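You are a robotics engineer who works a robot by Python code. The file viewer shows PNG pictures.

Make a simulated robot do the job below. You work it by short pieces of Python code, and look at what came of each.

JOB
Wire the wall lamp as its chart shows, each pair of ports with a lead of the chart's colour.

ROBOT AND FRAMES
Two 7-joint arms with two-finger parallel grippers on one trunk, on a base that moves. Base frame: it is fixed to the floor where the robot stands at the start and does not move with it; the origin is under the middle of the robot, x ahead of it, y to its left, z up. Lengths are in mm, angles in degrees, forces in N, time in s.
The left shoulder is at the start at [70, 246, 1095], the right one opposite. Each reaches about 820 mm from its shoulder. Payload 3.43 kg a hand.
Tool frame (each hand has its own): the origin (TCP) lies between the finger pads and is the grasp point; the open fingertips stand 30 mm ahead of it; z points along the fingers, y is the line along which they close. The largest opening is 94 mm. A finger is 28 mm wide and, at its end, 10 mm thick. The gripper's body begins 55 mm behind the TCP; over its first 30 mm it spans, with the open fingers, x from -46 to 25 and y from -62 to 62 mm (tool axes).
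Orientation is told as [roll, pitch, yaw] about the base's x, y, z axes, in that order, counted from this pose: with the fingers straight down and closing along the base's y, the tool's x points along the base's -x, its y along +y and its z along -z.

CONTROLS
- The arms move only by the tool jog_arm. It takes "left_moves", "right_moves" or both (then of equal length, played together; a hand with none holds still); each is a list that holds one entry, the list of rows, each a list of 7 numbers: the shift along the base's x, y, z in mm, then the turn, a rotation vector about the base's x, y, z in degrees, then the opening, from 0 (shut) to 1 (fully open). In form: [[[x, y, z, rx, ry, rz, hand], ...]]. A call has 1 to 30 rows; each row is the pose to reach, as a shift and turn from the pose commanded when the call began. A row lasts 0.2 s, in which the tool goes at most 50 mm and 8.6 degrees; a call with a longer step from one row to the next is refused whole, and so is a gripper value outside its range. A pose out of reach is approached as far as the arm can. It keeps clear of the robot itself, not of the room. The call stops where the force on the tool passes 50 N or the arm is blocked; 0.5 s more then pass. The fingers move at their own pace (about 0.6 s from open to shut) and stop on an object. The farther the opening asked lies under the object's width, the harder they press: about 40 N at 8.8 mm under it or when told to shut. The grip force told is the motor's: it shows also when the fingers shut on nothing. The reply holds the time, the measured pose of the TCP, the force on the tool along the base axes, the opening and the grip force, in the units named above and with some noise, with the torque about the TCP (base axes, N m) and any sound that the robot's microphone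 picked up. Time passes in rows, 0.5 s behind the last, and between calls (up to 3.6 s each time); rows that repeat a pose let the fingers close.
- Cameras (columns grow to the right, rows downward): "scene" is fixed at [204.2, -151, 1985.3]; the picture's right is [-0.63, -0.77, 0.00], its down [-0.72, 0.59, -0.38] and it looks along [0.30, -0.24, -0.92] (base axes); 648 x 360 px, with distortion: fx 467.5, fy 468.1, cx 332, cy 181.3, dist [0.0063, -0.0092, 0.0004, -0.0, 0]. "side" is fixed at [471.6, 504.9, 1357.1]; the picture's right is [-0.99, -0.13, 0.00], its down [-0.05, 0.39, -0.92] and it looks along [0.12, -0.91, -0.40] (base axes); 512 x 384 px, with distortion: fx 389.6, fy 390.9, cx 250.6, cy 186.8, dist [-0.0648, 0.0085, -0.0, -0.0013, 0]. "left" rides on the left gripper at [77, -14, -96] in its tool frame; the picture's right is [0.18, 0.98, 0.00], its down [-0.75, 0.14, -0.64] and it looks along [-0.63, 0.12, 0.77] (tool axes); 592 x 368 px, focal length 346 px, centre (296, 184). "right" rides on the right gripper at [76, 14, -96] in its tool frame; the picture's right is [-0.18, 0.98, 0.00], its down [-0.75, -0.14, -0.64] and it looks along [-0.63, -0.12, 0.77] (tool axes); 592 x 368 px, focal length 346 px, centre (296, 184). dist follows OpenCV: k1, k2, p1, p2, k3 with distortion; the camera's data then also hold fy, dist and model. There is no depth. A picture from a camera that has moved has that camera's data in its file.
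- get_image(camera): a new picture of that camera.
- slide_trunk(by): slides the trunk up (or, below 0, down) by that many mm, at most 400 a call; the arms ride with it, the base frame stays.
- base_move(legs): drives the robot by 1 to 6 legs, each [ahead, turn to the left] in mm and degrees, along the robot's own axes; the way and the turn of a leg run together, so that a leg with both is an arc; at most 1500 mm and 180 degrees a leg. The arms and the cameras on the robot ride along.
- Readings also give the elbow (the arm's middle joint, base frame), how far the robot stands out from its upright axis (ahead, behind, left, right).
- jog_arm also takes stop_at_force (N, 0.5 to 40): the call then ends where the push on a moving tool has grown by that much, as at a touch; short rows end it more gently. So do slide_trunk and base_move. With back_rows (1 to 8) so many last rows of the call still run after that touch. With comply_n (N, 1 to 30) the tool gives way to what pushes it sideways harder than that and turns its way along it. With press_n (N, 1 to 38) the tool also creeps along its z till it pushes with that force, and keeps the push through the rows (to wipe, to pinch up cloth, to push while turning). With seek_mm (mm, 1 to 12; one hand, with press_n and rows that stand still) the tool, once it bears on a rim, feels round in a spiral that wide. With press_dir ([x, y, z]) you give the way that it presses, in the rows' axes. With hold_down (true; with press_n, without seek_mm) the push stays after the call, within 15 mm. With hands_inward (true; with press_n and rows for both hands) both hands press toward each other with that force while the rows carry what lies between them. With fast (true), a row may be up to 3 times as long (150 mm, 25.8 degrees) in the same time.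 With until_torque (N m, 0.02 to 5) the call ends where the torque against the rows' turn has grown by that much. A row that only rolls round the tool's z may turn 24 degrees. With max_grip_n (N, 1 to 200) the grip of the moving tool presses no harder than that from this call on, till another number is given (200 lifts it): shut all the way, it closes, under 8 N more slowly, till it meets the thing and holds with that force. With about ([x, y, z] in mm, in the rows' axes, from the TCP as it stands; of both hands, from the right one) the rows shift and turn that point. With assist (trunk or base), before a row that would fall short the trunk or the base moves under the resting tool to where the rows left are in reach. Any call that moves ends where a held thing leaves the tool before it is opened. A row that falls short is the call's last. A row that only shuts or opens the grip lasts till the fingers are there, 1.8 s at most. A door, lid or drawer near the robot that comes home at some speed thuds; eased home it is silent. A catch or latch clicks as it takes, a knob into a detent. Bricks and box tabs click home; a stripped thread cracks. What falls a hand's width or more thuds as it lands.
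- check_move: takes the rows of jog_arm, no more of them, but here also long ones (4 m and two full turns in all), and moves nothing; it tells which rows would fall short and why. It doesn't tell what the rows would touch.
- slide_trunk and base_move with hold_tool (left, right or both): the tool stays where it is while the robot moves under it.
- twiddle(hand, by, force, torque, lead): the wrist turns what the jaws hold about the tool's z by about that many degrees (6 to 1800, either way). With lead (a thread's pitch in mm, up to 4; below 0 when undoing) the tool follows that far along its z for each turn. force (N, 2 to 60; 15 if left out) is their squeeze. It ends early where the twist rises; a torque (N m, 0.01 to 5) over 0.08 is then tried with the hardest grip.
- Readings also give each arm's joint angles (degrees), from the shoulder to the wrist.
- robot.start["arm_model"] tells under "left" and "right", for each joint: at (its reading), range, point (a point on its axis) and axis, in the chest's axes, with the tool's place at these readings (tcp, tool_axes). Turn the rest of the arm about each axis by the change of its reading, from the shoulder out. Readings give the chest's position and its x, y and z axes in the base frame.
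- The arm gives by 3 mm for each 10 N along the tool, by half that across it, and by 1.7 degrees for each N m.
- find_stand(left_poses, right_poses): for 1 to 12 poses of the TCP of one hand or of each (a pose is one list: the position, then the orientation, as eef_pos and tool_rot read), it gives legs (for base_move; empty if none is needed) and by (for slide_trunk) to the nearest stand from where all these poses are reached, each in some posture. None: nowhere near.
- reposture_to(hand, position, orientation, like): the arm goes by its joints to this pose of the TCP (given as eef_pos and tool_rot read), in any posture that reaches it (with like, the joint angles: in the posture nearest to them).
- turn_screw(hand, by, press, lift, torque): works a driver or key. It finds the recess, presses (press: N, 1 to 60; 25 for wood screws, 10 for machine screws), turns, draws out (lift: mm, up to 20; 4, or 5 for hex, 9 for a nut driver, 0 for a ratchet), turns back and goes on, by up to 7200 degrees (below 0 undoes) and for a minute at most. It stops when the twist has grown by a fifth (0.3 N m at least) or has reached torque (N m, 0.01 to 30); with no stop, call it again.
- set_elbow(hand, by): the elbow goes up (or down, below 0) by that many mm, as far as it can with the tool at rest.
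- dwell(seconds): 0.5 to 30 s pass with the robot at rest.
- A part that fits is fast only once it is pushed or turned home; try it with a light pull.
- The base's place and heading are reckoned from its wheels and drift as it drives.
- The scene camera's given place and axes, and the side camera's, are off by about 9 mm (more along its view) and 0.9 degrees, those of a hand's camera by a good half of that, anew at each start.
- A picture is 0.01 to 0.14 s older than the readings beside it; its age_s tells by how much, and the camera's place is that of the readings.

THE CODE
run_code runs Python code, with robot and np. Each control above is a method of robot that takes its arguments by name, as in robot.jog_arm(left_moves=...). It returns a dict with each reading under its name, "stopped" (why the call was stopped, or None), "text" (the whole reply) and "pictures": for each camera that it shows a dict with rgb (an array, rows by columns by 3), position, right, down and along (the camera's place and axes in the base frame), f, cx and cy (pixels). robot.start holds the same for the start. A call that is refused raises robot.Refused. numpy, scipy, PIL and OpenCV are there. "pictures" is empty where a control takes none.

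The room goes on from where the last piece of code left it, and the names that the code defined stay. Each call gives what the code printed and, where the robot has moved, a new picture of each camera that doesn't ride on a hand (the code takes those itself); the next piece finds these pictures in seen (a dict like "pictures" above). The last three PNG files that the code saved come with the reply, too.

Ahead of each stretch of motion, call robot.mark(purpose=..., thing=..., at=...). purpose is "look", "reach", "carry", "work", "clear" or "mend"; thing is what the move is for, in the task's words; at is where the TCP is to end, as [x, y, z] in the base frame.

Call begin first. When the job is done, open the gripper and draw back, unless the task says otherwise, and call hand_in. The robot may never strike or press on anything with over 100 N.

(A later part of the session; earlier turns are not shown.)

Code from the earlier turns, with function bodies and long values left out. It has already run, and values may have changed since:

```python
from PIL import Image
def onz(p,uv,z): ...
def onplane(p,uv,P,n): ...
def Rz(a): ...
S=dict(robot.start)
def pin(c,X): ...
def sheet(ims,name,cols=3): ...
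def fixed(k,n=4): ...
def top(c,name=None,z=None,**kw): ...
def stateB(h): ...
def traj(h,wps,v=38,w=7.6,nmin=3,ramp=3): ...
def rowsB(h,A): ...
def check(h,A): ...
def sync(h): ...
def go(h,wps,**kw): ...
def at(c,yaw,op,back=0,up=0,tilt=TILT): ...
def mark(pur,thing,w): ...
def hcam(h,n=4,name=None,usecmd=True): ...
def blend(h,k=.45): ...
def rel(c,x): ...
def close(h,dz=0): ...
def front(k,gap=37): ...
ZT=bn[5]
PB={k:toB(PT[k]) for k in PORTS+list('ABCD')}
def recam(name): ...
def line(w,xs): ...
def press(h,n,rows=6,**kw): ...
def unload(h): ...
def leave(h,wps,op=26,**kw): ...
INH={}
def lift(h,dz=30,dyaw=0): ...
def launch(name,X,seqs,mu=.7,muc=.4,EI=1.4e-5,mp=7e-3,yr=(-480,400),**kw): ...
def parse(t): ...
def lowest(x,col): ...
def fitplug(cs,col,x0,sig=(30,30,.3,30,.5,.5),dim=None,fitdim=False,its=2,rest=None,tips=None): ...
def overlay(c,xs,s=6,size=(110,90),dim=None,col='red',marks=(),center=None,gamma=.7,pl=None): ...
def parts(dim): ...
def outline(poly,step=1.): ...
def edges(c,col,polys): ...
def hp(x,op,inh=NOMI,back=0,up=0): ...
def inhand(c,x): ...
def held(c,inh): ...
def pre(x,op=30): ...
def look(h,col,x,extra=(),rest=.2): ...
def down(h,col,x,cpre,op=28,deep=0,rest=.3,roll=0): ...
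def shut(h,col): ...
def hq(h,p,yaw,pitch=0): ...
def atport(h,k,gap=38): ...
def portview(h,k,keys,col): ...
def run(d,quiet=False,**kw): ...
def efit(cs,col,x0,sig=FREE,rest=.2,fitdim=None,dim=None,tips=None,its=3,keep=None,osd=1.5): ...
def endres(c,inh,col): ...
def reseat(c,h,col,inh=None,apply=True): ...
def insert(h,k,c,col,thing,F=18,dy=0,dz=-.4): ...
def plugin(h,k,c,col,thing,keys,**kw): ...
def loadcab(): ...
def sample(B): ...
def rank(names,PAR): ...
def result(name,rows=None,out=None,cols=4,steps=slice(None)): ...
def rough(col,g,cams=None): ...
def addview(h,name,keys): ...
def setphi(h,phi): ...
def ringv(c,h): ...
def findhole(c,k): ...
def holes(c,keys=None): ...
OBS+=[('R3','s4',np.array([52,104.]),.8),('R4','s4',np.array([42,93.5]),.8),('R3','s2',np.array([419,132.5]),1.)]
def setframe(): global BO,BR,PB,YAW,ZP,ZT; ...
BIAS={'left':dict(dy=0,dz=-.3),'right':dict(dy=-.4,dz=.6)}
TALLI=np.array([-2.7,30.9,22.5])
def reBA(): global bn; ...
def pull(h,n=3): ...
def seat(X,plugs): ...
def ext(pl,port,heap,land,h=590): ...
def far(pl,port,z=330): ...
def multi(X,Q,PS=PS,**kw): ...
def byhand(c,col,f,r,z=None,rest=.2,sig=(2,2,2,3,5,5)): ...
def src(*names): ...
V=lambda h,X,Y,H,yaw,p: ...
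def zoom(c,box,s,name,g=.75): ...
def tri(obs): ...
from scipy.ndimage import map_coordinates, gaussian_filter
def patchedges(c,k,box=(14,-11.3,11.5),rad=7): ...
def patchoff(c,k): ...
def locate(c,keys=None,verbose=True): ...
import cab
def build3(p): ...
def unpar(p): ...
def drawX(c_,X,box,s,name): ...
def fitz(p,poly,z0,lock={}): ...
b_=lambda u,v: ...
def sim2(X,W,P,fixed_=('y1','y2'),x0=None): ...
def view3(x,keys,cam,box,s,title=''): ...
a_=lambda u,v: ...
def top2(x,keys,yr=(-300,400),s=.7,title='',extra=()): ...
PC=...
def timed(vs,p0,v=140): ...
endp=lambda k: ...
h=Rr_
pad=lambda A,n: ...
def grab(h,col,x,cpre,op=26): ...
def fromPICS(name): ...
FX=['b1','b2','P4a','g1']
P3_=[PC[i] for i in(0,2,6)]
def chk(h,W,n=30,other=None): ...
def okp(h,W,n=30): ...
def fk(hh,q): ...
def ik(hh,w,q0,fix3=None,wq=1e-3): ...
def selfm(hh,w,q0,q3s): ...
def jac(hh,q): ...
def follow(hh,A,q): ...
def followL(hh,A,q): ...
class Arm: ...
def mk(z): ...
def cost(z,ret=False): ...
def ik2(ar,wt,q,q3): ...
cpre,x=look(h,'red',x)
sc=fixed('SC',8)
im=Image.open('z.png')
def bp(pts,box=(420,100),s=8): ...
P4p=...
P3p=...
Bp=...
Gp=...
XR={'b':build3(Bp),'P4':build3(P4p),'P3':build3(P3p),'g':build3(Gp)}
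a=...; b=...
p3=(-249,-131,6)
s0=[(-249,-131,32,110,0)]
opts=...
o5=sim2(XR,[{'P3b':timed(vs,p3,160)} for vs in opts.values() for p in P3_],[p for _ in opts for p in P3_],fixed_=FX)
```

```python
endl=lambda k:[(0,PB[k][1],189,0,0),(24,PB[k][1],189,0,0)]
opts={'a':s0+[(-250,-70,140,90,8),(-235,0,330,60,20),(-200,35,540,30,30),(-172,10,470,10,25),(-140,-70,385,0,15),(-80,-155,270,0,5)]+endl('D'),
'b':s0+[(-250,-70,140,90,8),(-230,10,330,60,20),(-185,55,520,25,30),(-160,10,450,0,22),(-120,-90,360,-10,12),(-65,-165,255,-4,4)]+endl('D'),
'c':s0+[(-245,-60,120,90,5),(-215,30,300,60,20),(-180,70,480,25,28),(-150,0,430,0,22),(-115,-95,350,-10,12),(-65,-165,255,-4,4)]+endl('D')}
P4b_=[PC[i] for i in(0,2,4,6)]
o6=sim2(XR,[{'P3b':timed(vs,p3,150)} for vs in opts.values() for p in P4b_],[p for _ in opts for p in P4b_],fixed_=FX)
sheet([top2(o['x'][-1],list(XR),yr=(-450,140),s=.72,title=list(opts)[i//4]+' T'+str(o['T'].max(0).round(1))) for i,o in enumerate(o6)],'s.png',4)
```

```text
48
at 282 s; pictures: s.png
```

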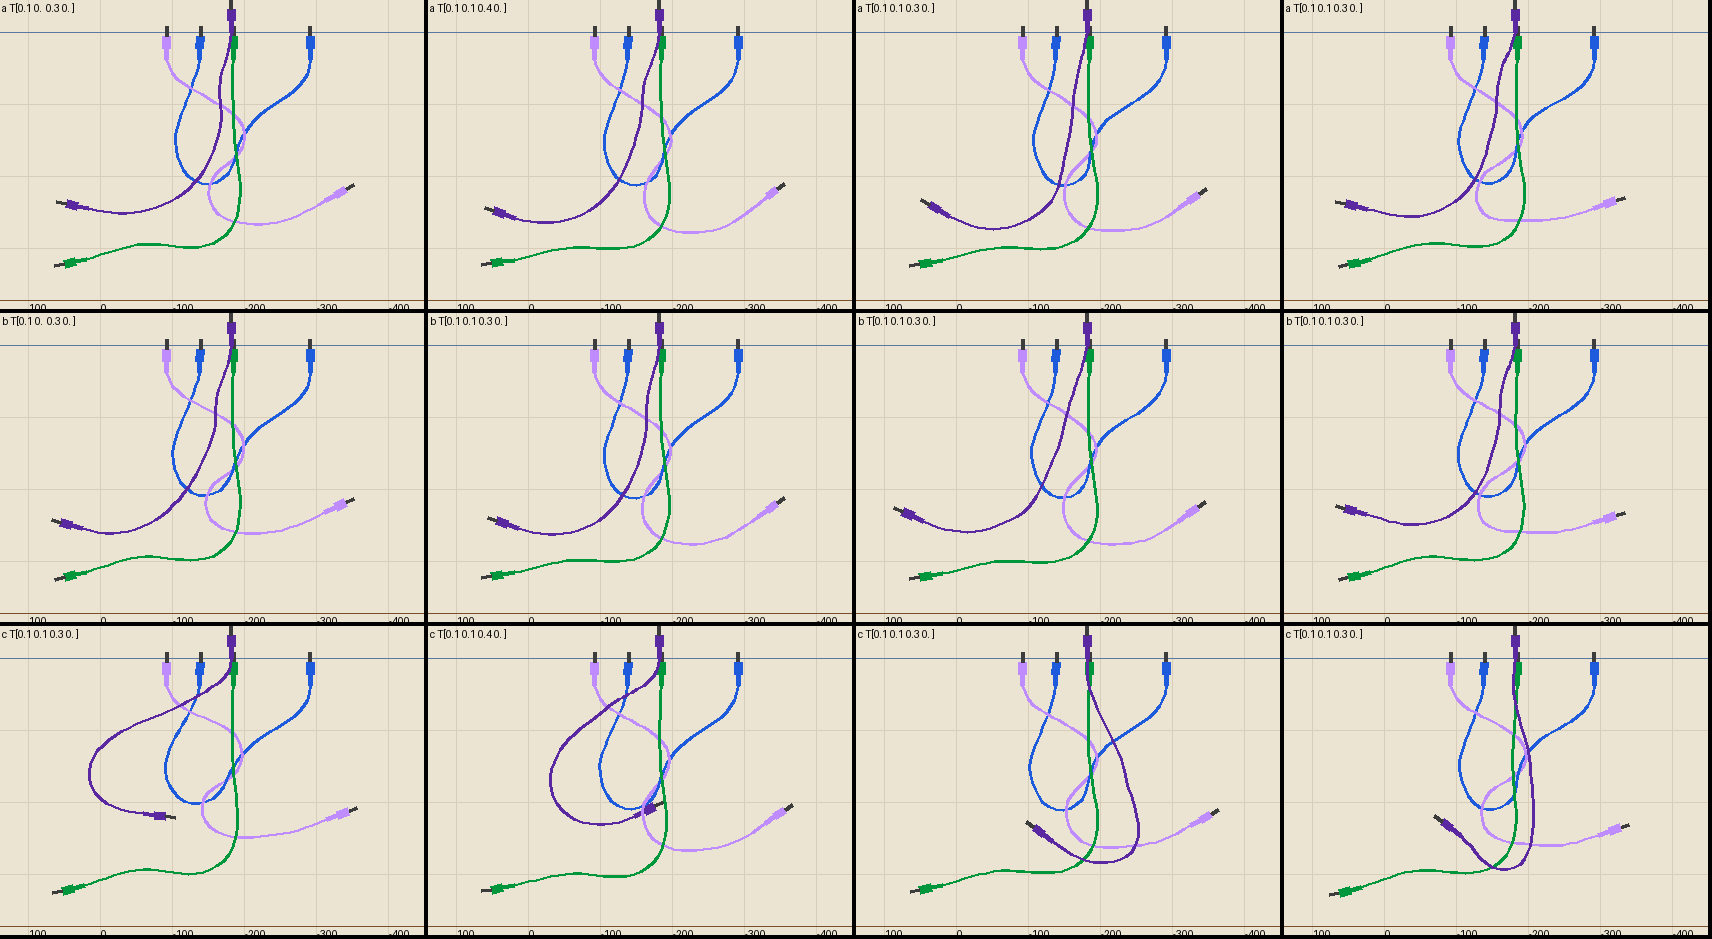

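```python
NOMI=TALLI; x=rough('purple',(-248,-133,108),[sc]); w=hp(x,30,NOMI,back=10,up=55)
unload(h); A=leave(h,[[-170,-10,985,50,20,0,30],w]); check(h,A)
INH[h]=NOMI.copy(); Va=[(-250,-70,140,90,5),(-235,0,330,60,18),(-200,35,540,30,28),(-172,5,470,10,23),(-140,-70,385,0,15),(-80,-155,270,0,5)]
print(okp(h,[[-50,92,936,0,20,0,26],[-170,-10,985,50,20,0,30],w,hp(x,0,NOMI)]+[V(h,*q) for q in Va]+[atport(h,'D'),atport(h,'D',8)]))
mark('reach','purple lead',w); r=run({h:A}); blend(h)
cpre,x=look(h,'purple',x)
```

```text
rough [-247.77 -133.33  824.75  108.79   -0.      0.  ] 0.08
20 every row is in reach
ok
right err [ 0.6 -2.1  2. ] [-0.1  0.1 -0.3]
right B [-239.3 -158.4  909.3] rpyB [  0.1 -22.4 108.5] F(B) [ 0.6 -0.6  0.5] open 29.7 grip 0.1 q [115, 76, 62, 123, -41, -88, -41]
t 287.2 stopped None
plug [-250.93 -130.29  824.84  109.48   -0.17    2.39] rms 0.18 sd [0.09 0.31 0.36 0.33 1.67 1.63] n [119, 22]
at 287 s; pictures: scene, side, right.png, t.png
```

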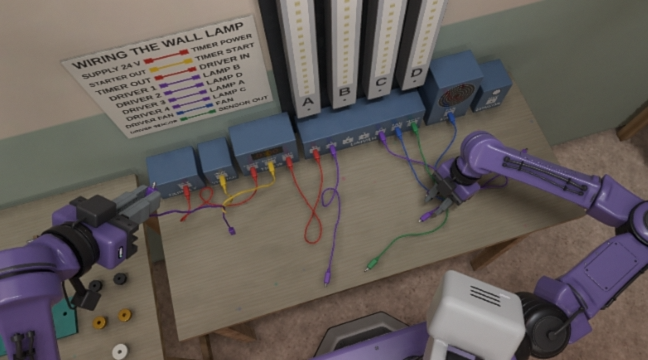

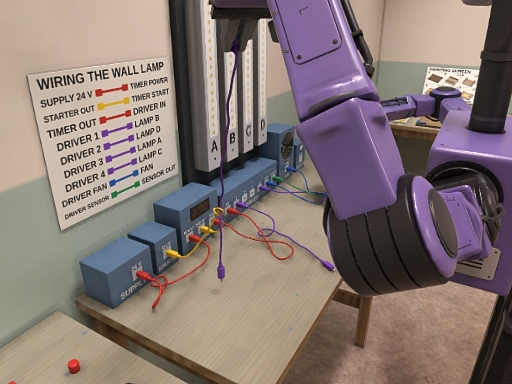

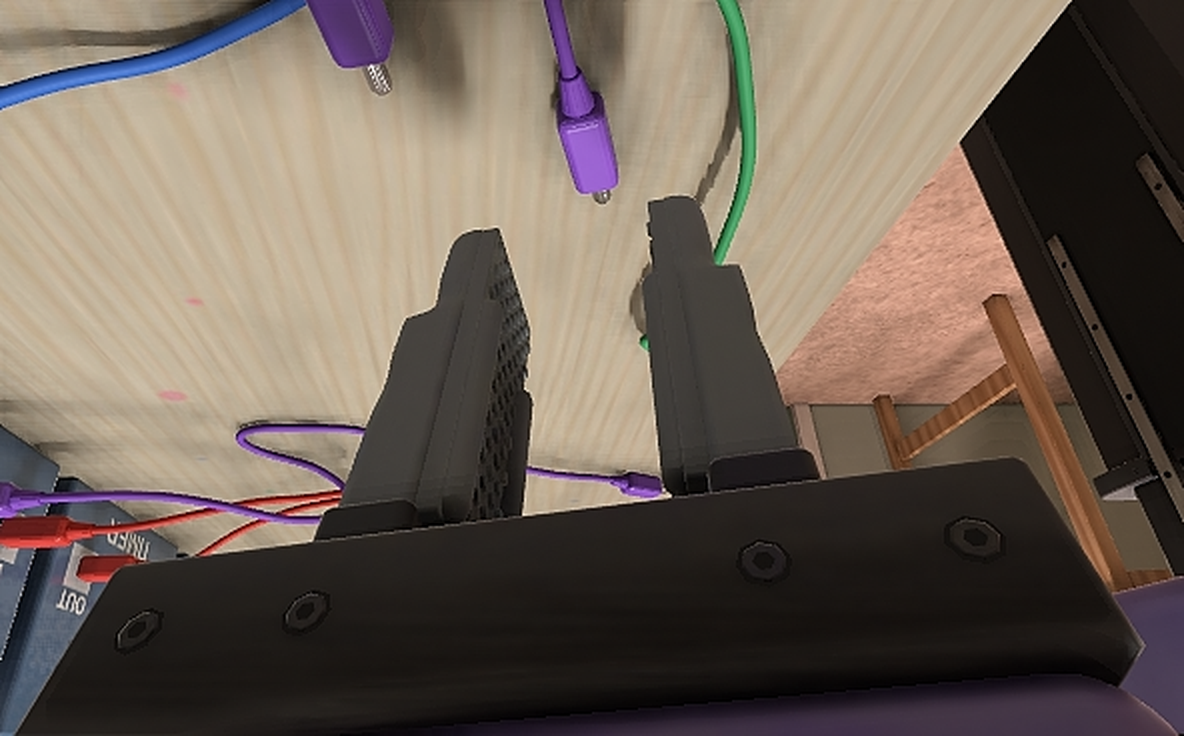

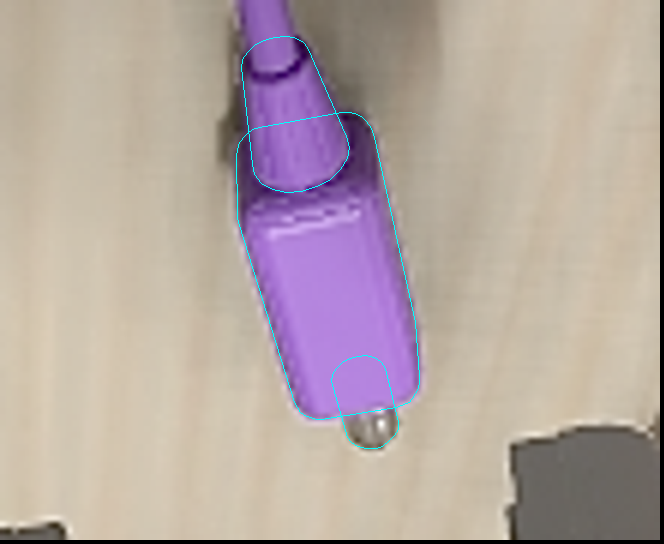

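```python
x[4]=0; c,x2,ok=grab(h,'purple',x,cpre,op=23)
if ok:
    W=[lift(h,25)]+[V(h,*q) for q in Va[:2]]+[V(h,-222,15,410,48,22)]; print(okp(h,W))
    mark('carry','purple lead',atport(h,'D')); r=go(h,W,v=25); blend(h)
    sc=fixed('SC',4); zoom(sc,(310,130,550,280),6,'z.png')
```

```text
plug [-250.69 -131.35  824.62  109.28   -0.01    1.2 ] rms 0.29 sd [0.1  0.42 0.31 0.2  0.77 0.99] offs [0.11 1.65] | in hand [-0.32 29.79 22.31] side -0.5 skew -0.1 F [-1.5, 0.8, 3.1] None
NOT held
at 289 s; pictures: scene, side, g.png
```

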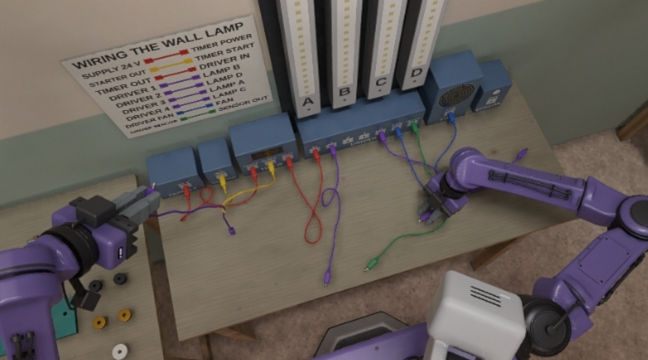

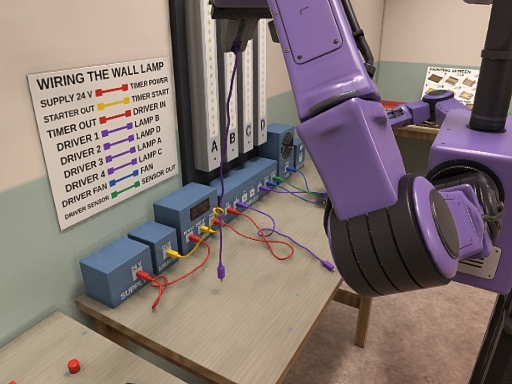

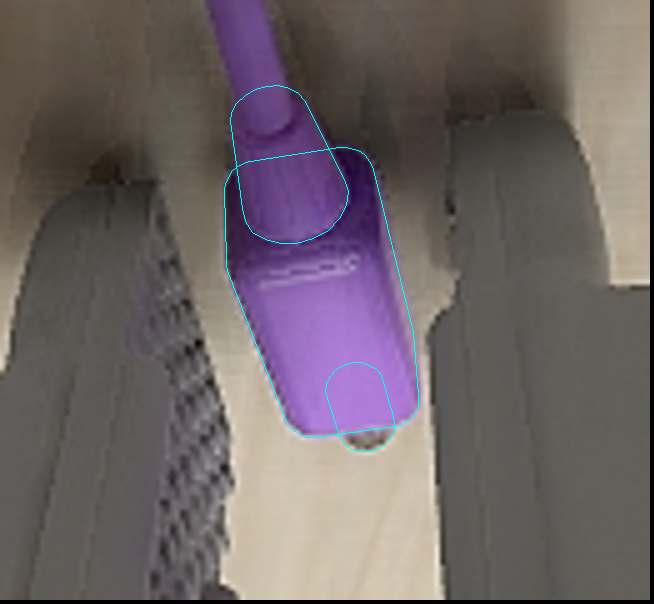

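```python
def nudge(h,col,c0,x2,dback,dup):
    w=stateB(h); w[:2]-=dback*Rz(w[3])[:2,0]; w[2]+=dup; r=run({h:np.array([w,w])},quiet=True); blend(h)
    c=hcam(h); x3,e=efit([c,cpre],col,x2,sig=(30,30,10,30,10,8),rest=.3); ih,dy,da=inhand(c,x3); print(x3,ih,dy,S[h+'_contact_force'])
    INH[h]=ih; down.im=overlay(c,[x3],col=col,size=(130,120),s=5); return c,x3
c,x2=nudge(h,'purple',c,x2,2.4,.9)
ok=abs(INH[h][0]-NOMI[0])<1.7 and abs(INH[h][1]-NOMI[1])<1.7 and shut(h,'purple')
if ok:
    W=[lift(h,25)]+[V(h,*q) for q in Va[:2]]+[V(h,-222,15,410,48,22)]; print(okp(h,W))
    mark('carry','purple lead',atport(h,'D')); r=go(h,W,v=25); blend(h)
    sc=fixed('SC',4); zoom(sc,(310,130,550,280),6,'z.png')
```

```text
[-250.6  -130.19  824.76  109.25    0.38    0.58] [-3.13 32.21 21.96] -1.034326342002485 [0.5, 1.3, 0.8]
opening 11.8 40.2
ok
right err [-1.2 -2.2 -2.4] [ 0.2 -0.3  0.2]
right B [-239.6   -5.5 1247.3] rpyB [ -0.1 -44.3  48.3] F(B) [ 0.4 -0.1  0.2] open 11.9 grip 40.2 q [150, 54, 80, 117, -33, -78, 43]
t 295.3 stopped None
at 296 s; pictures: scene, side, g.png, z.png
```

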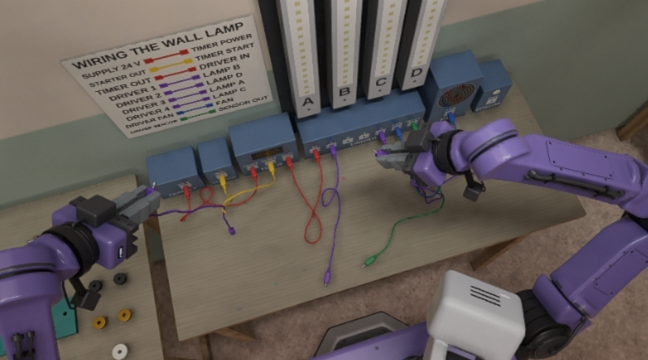

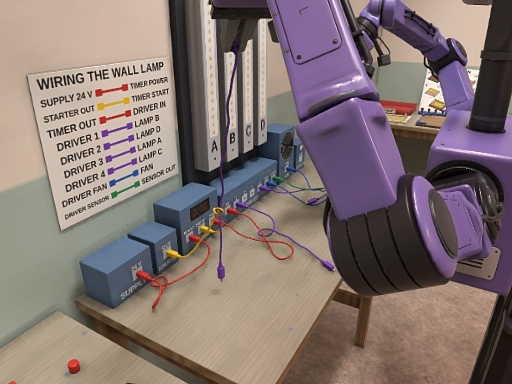

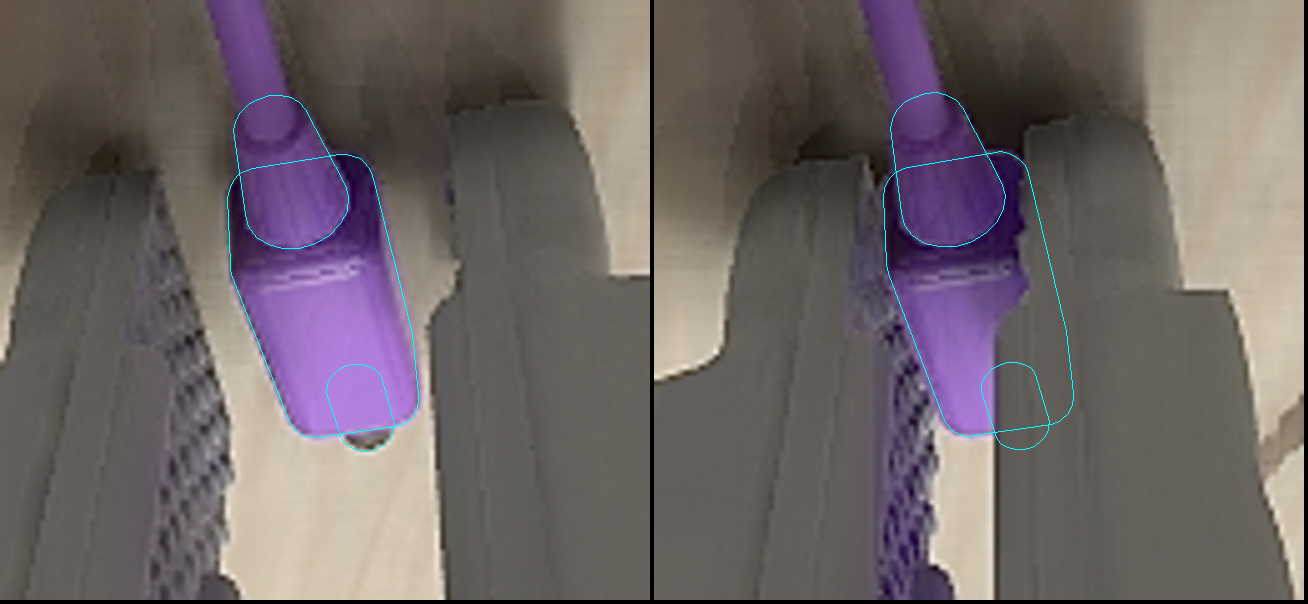

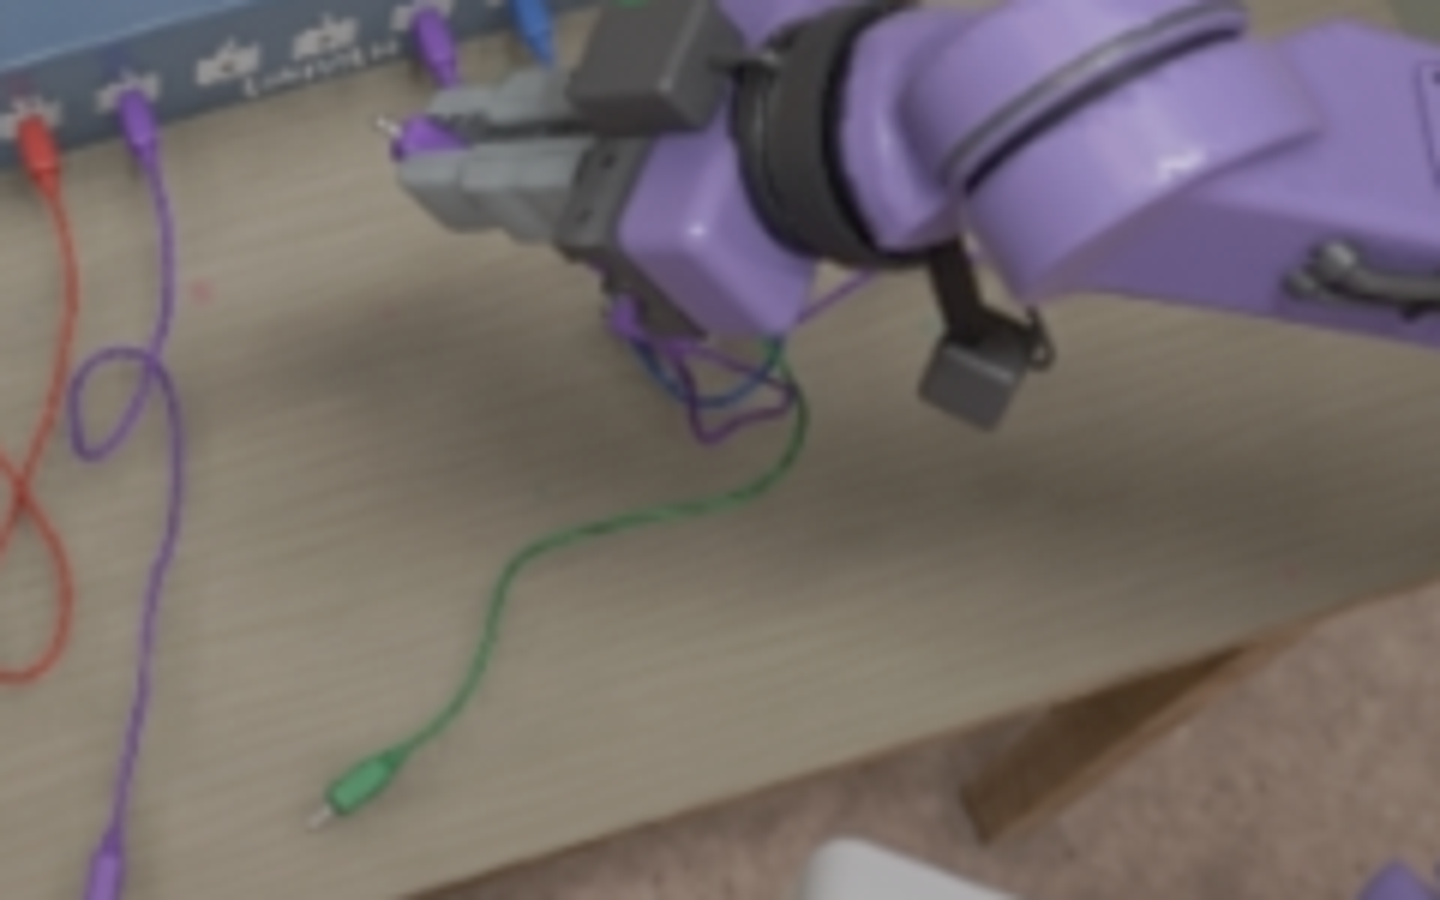

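```python
INH[h]=np.array([-2.75,31.6,22.1])
W=[V(h,-205,32,500,35,27),V(h,-195,38,555,25,30)]; print(okp(h,W))
r=go(h,W,v=12,ramp=1,stop_at_force=3.5); blend(h)
sc=fixed('SC',2); zoom(sc,(310,110,550,280),6,'z.png'); sd=fixed('SD',2); zoom(sd,(230,100,340,280),7,'side.png')
```

```text
ok
right err [-0.7  0.8 -1.5] [-0.  -0.1 -0.2]
right B [-219.8   27.6 1389.4] rpyB [ -0.1 -52.2  24.9] F(B) [ 0.1 -0.6 -0.9] open 11.9 grip 39.7 q [155, 33, 87, 91, -38, -95, 70]
t 302.1 stopped None
at 303 s; pictures: scene, side, z.png, side.png
```

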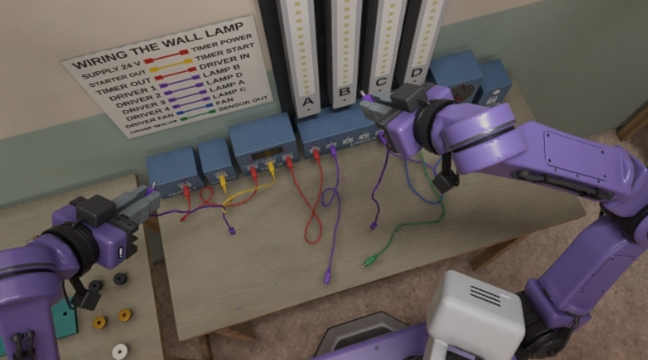

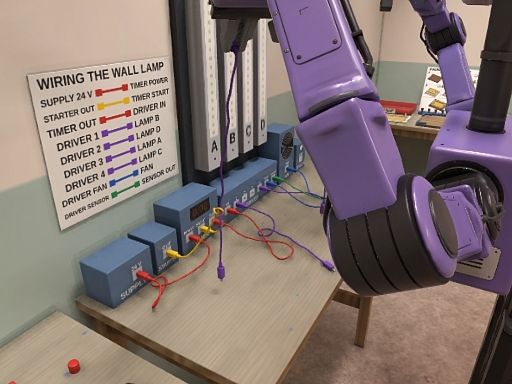

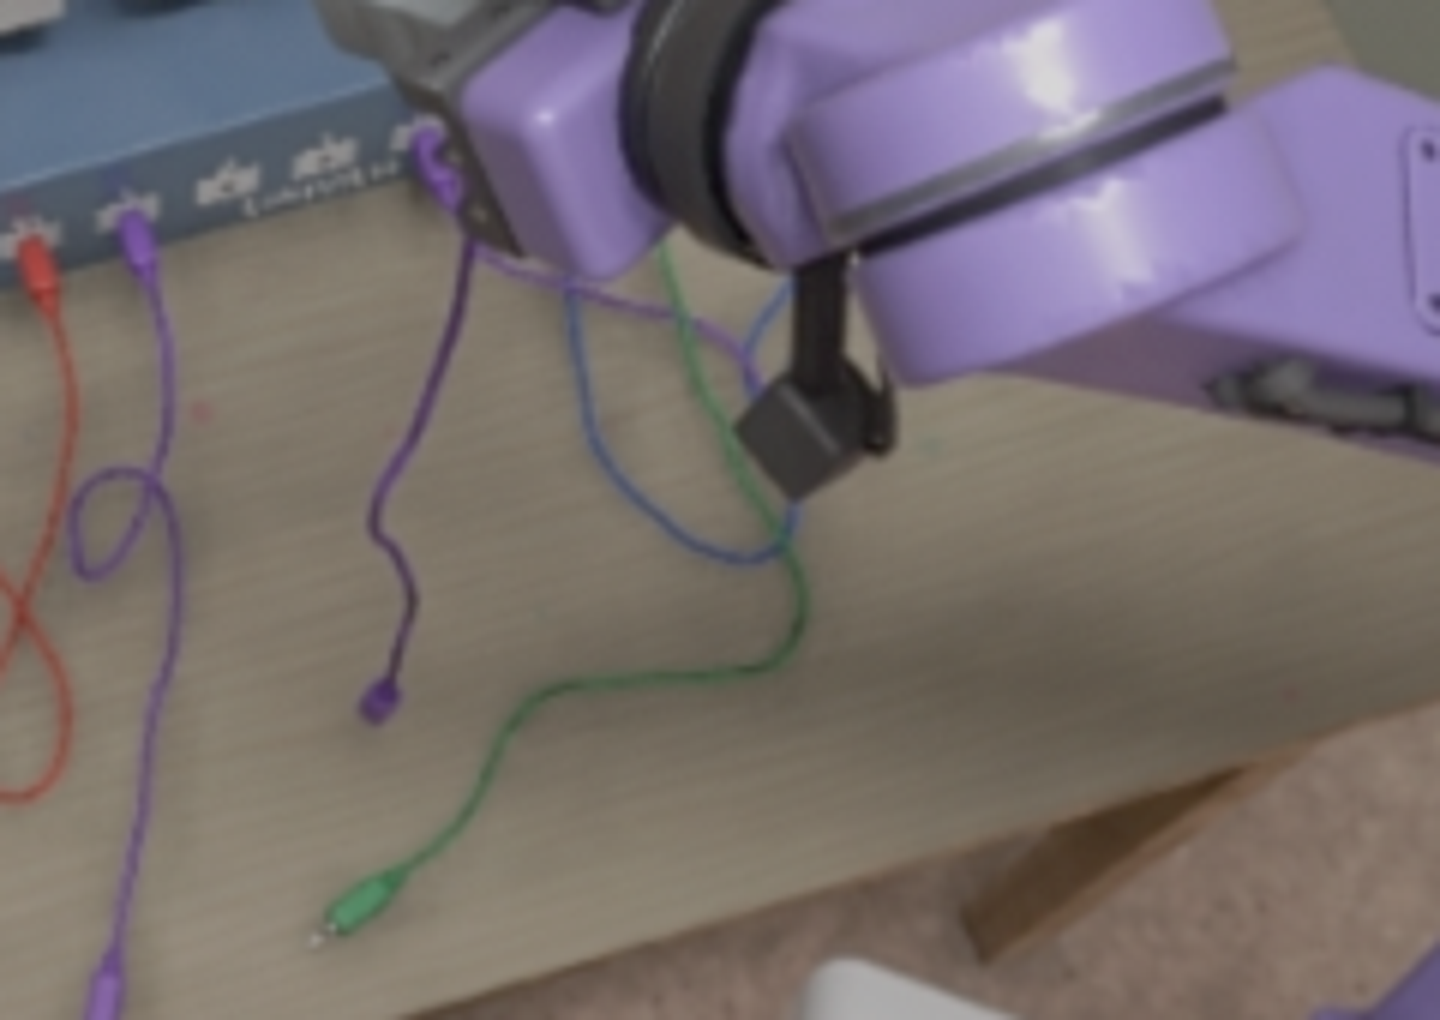

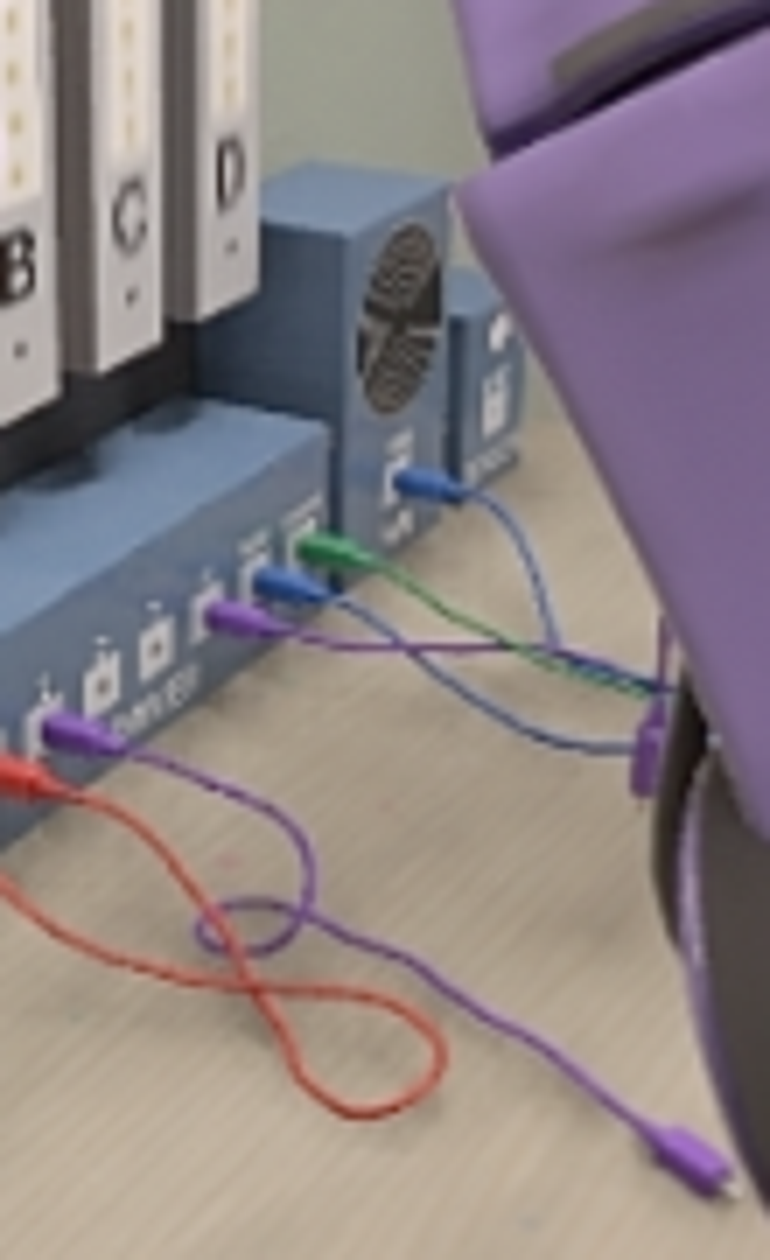

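```python
print(tri([(sc,np.array([373,227.])),(sd,np.array([322.6,208.6]))])[0].round())
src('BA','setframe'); print({k:PB[k].round(2) for k in 'ABCD'}); print([(o[0],o[1]) for o in OBS if len(o[1])==1])
```

```text
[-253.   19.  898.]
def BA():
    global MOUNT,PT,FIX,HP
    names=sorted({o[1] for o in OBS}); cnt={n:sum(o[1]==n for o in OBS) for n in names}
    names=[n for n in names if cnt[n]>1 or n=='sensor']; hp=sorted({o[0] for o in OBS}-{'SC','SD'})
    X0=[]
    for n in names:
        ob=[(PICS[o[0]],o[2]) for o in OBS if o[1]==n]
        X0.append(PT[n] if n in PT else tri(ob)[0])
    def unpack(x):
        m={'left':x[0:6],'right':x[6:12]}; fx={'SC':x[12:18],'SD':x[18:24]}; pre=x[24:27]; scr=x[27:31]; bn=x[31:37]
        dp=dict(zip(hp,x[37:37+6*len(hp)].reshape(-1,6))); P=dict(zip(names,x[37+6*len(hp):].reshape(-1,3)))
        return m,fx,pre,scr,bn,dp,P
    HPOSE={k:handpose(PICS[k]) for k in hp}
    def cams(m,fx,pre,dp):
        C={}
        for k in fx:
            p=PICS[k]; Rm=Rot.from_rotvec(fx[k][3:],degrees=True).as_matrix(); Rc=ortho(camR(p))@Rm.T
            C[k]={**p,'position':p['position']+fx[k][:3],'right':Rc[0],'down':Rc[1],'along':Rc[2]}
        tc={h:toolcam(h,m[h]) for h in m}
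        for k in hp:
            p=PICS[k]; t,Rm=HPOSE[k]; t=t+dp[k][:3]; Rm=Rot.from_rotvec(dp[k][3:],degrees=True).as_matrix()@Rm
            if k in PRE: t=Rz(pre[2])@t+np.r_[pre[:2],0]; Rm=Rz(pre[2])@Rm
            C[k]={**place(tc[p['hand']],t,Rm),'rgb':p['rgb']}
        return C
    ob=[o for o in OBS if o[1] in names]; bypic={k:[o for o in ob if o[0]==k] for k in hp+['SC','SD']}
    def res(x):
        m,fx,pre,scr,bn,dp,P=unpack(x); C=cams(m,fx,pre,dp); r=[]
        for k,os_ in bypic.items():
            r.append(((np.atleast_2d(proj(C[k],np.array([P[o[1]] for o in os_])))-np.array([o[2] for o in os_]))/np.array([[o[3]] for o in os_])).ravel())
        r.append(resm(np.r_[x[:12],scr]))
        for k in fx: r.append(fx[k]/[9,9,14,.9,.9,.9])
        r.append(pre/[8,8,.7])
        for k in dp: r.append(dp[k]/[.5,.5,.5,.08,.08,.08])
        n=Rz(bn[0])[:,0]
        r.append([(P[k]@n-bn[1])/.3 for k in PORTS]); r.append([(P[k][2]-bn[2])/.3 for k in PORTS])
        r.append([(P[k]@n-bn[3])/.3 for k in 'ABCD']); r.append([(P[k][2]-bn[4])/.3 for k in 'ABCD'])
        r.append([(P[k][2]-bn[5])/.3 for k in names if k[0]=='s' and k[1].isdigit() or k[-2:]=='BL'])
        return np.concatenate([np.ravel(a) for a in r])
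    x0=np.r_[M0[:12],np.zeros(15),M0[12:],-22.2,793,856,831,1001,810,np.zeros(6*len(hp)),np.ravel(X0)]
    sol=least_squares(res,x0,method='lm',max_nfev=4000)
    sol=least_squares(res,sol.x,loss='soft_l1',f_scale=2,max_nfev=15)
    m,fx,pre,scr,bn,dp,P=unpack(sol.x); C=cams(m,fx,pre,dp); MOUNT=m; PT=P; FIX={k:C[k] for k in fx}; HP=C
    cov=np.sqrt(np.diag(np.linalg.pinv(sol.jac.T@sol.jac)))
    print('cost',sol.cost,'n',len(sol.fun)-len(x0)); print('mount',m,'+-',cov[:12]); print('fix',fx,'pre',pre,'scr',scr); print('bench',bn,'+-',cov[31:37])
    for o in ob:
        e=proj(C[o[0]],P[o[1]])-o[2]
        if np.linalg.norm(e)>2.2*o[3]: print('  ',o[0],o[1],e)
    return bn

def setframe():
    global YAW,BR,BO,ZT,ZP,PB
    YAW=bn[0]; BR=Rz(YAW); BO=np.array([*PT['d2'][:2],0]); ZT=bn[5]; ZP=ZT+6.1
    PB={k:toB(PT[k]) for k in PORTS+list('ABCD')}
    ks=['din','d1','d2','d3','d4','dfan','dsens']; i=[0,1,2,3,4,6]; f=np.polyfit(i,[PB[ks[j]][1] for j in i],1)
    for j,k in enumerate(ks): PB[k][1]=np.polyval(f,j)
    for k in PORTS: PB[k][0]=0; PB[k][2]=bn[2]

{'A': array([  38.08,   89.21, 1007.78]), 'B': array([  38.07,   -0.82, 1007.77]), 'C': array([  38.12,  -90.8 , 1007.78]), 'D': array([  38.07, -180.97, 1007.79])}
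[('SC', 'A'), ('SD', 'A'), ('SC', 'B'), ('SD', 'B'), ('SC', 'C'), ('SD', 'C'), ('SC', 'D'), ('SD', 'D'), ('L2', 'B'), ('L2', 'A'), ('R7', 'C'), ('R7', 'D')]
at 303 s; pictures: none, as the robot has not moved
```

```python
W=[V(h,-143,28,510,14,26),V(h,-130,-15,450,5,22),V(h,-112,-80,375,-2,14),V(h,-62,-160,262,-2,4),atport(h,'D')]; res_=okp(h,W); print(res_)
if res_=='ok':
    mark('carry','purple lead',W[-1]); r=go(h,W,v=25); blend(h)
    c=hcam(h); reseat(c,h,'purple',apply=False); c,d=portview(h,'D',None,'purple')
    sc=fixed('SC',4); top(sc,'top.png')
```

```text
ok
right err [ 0.  -0.6  0.8] [ 0.4  0.2 -0.1]
right B [ -14.4 -181.6 1036.8] rpyB [  0.4 -21.9  -0.2] F(B) [-0.4  0.8 -0.2] open 11.9 grip 39.9 q [125, 45, 60, 87, -55, -83, 62]
t 307.8 stopped None
end residuals [-0.21  0.56] (9, 6) -> [-2.59 31.7  21.55]
tcp by ['C'] 0 edges [ -15.23 -181.31 1036.35] shift [-0.28 -0.18 -0.68] res [-0. -0.]
plug [  -0.86 -181.17 1008.08   -0.12   -0.14    0.34] tip-hole [-15.93  -0.25   0.23]
at 308 s; pictures: scene, side, right.png, t.png, top.png
```

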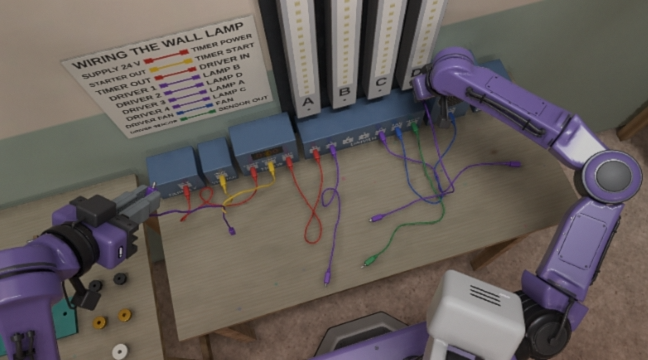

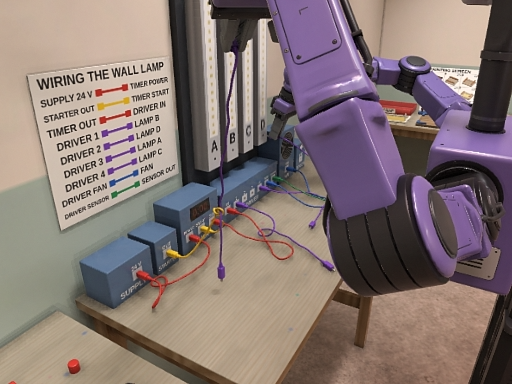

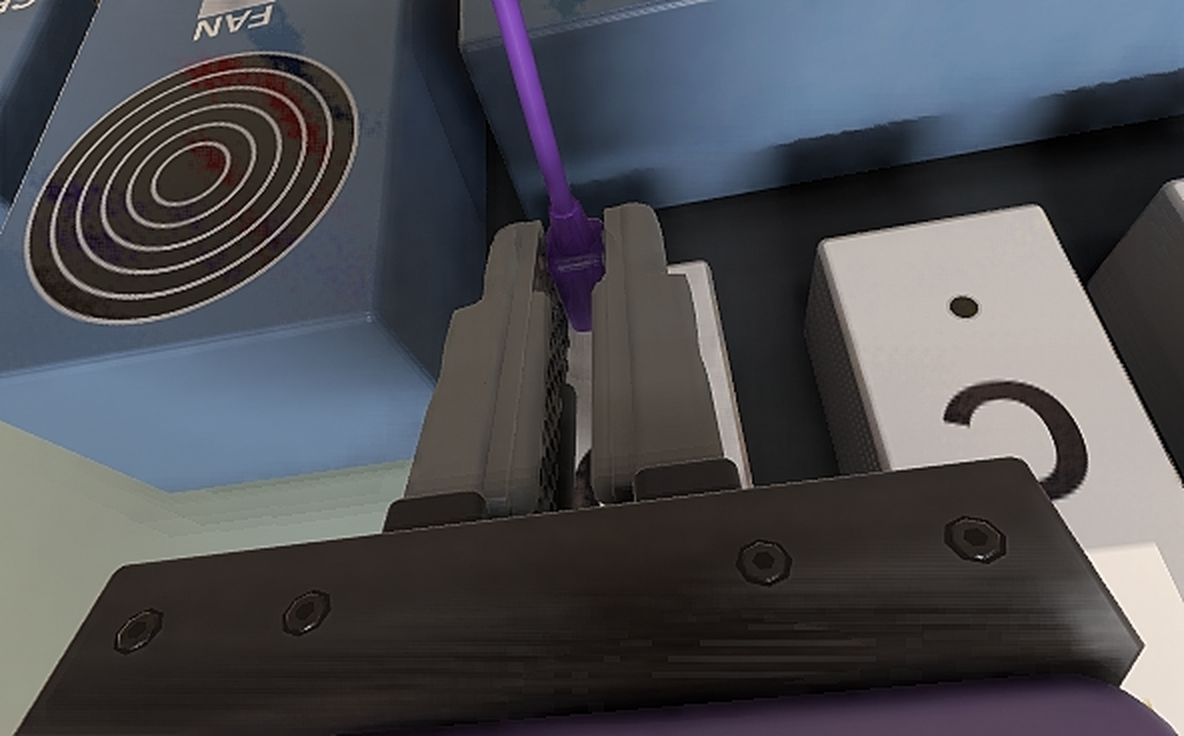

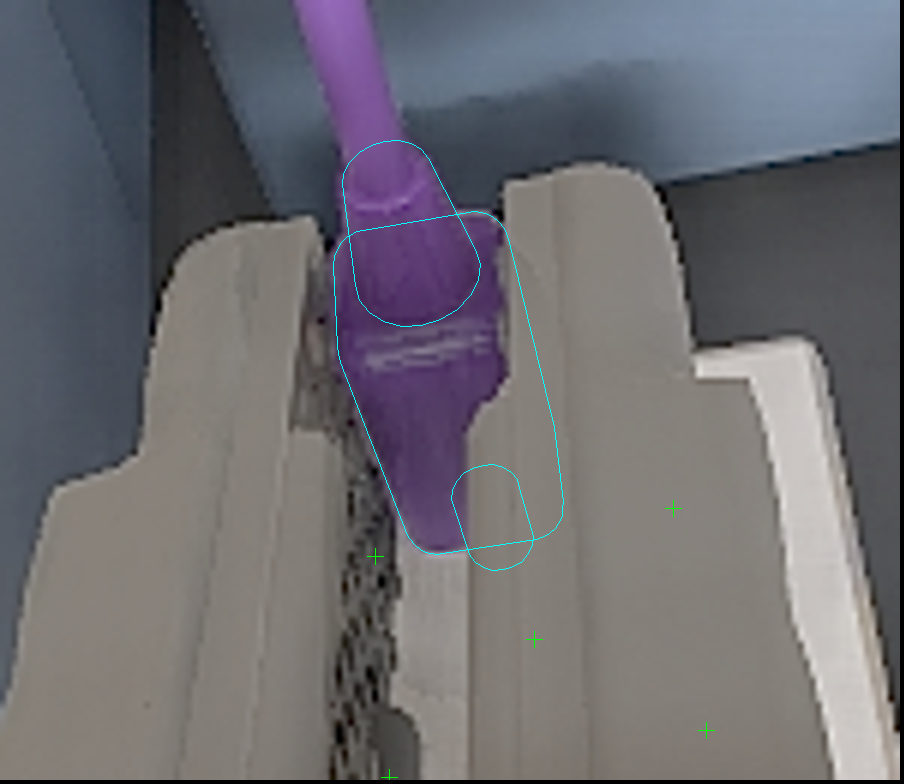

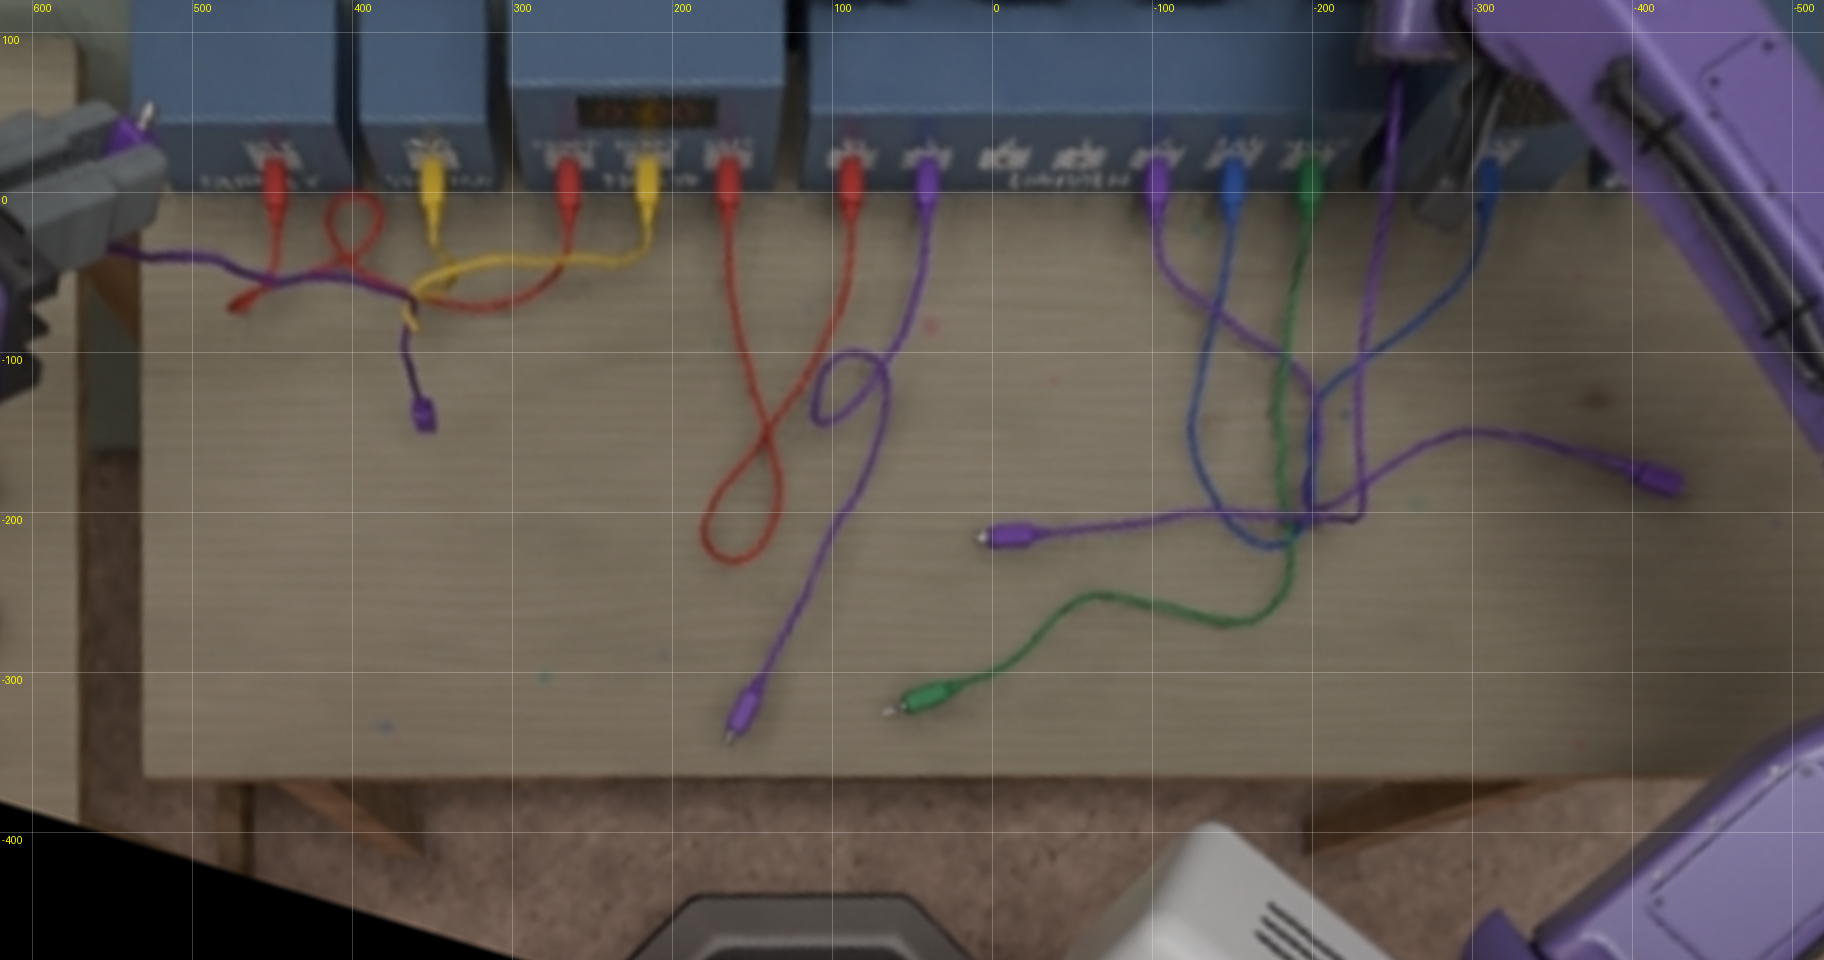

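```python
def lampedges(c,keys='ABCD'):
    g=gaussian_filter(c['rgb'].astype(float).mean(2),.5); out={}
    for k in keys:
        for s,(p,q,n) in {'L':([0,27,-15],[0,27,35],[0,1,0]),'R':([0,-27,-15],[0,-27,35],[0,-1,0]),'B':([0,-24,-23],[0,24,-23],[0,0,-1])}.items():
            v=[]
            for t in np.linspace(0,1,25):
                X=PB[k]+np.array(p)*(1-t)+np.array(q)*t; u=pin(c,X); dn=pin(c,X+np.array(n)*.5)-u; dn/=np.linalg.norm(dn); ss=np.arange(-12,12.01,.25); U=u+ss[:,None]*dn
                if U[:,0].min()<2 or U[:,0].max()>589 or U[:,1].min()<2 or U[:,1].max()>365: continue
                a=map_coordinates(g,[U[:,1]-.5,U[:,0]-.5],order=1); d=-np.gradient(a); i=np.argmax(d[8:-8])+8
                if a[i-8]<150 or a[i+8]>.5*a[i-8]: continue
                w=np.clip(d[i-5:i+6],0,None)**2; uu=u+dn*(w@ss[i-5:i+6])/w.sum(); v.append((onplane(c,uu,PB[k],np.array([1.,0,0]))-PB[k])[1 if s in 'LR' else 2])
            if len(v)>=3: out[k+s]=(round(float(np.median(v)),2),len(v),round(float(np.std(v)),2))
    return out
print(lampedges(c)); holes(c,['C'])
```

```text
{'CL': (28.41, 25, 0.07), 'CB': (-28.17, 25, 0.11)}
  C [482.  153.7] [-0.    0.    0.02]
at 308 s; pictures: none, as the robot has not moved
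```

```python
g=c['rgb'].astype(float).mean(2)
def edge_x(y,x0,x1):
    a=g[y,x0:x1]; d=-np.gradient(a); i=d.argmax(); w=np.clip(d[max(i-2,0):i+3],0,None); return np.array([x0+.5+w@np.arange(max(i-2,0),max(i-2,0)+len(w))/w.sum(),y+.5])
def edge_y(x,y0,y1):
    a=g[y0:y1,x]; d=np.gradient(a); i=d.argmax(); w=np.clip(d[i-2:i+3],0,None); return np.array([x+.5,y0+.5+w@np.arange(i-2,i+3)/w.sum()])
nx=np.array([1.,0,0])
print('D left',[round(float((onplane(c,edge_x(y,int(353+(y-135)*.2)-2,int(353+(y-135)*.2)+10),PB['D'],nx)-PB['D'])[1]),2) for y in range(145,235,12)])
print('C left',[round(float((onplane(c,edge_x(y,int(522+(y-104)*.5)-6,int(522+(y-104)*.5)+8),PB['C'],nx)-PB['C'])[1]),2) for y in range(112,150,6)])
print('D bottom',[round(float((onplane(c,edge_y(x,124,138),PB['D'],nx)-PB['D'])[2]),2) for x in range(337,351,3)])
print('C bottom',[round(float((onplane(c,edge_y(x,int(120-(x-412)*.165)-7,int(120-(x-412)*.165)+8),PB['C'],nx)-PB['C'])[2]),2) for x in range(420,515,15)])
```

```text
D left [29.46, 29.48, 29.62, 29.6, 29.53, 29.43, 29.55, 29.43]
C left [28.5, 28.52, 28.43, 28.39, 28.37, 28.39, 28.5]
D bottom [-27.91, -27.83, -27.85, -27.74, -27.77]
C bottom [-27.9, -28.02, -28.0, -27.95, -27.87, -27.81, -27.85]
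at 308 s; pictures: none, as the robot has not moved
```

```python
c2=plugin(h,'D',c,'purple','purple lead',None,**BIAS[h])
```

```text
right err [-9.6  0.1  0.6] [-0.5  0.4  0. ]
right B [  10.8 -181.  1037. ] rpyB [ -0.6 -21.7   0.3] F(B) [-6.7 -2.4  0.5] open 11.9 grip 40.2 q [122, 40, 62, 79, -54, -84, 59]
t 311.2 stopped stopped in row 14 (right hand): the force on the tool changed by as much as was asked; the commanded pose now lies on the row's line, as far along as the tool got
['heard: snap', "stopped in row 14 (right hand): the force on the tool changed by as much as was asked; the commanded pose now lies on the row's line, as far along as the tool got"]
expected seat [   9.  -181.2 1036.3]
tcp by ['C'] 0 edges [   9.91 -180.67 1036.6 ] shift [-0.49  0.55 -0.29] res [ 0. -0.]
pull force [ 2.7 -1.3  0.1] X [  10.4 -181.1 1036.5]
tcp by ['C'] 0 edges [   9.66 -180.56 1035.97] shift [-0.49  0.5  -0.34] res [ 0. -0.]
at 312 s; pictures: scene, side, right.png
```

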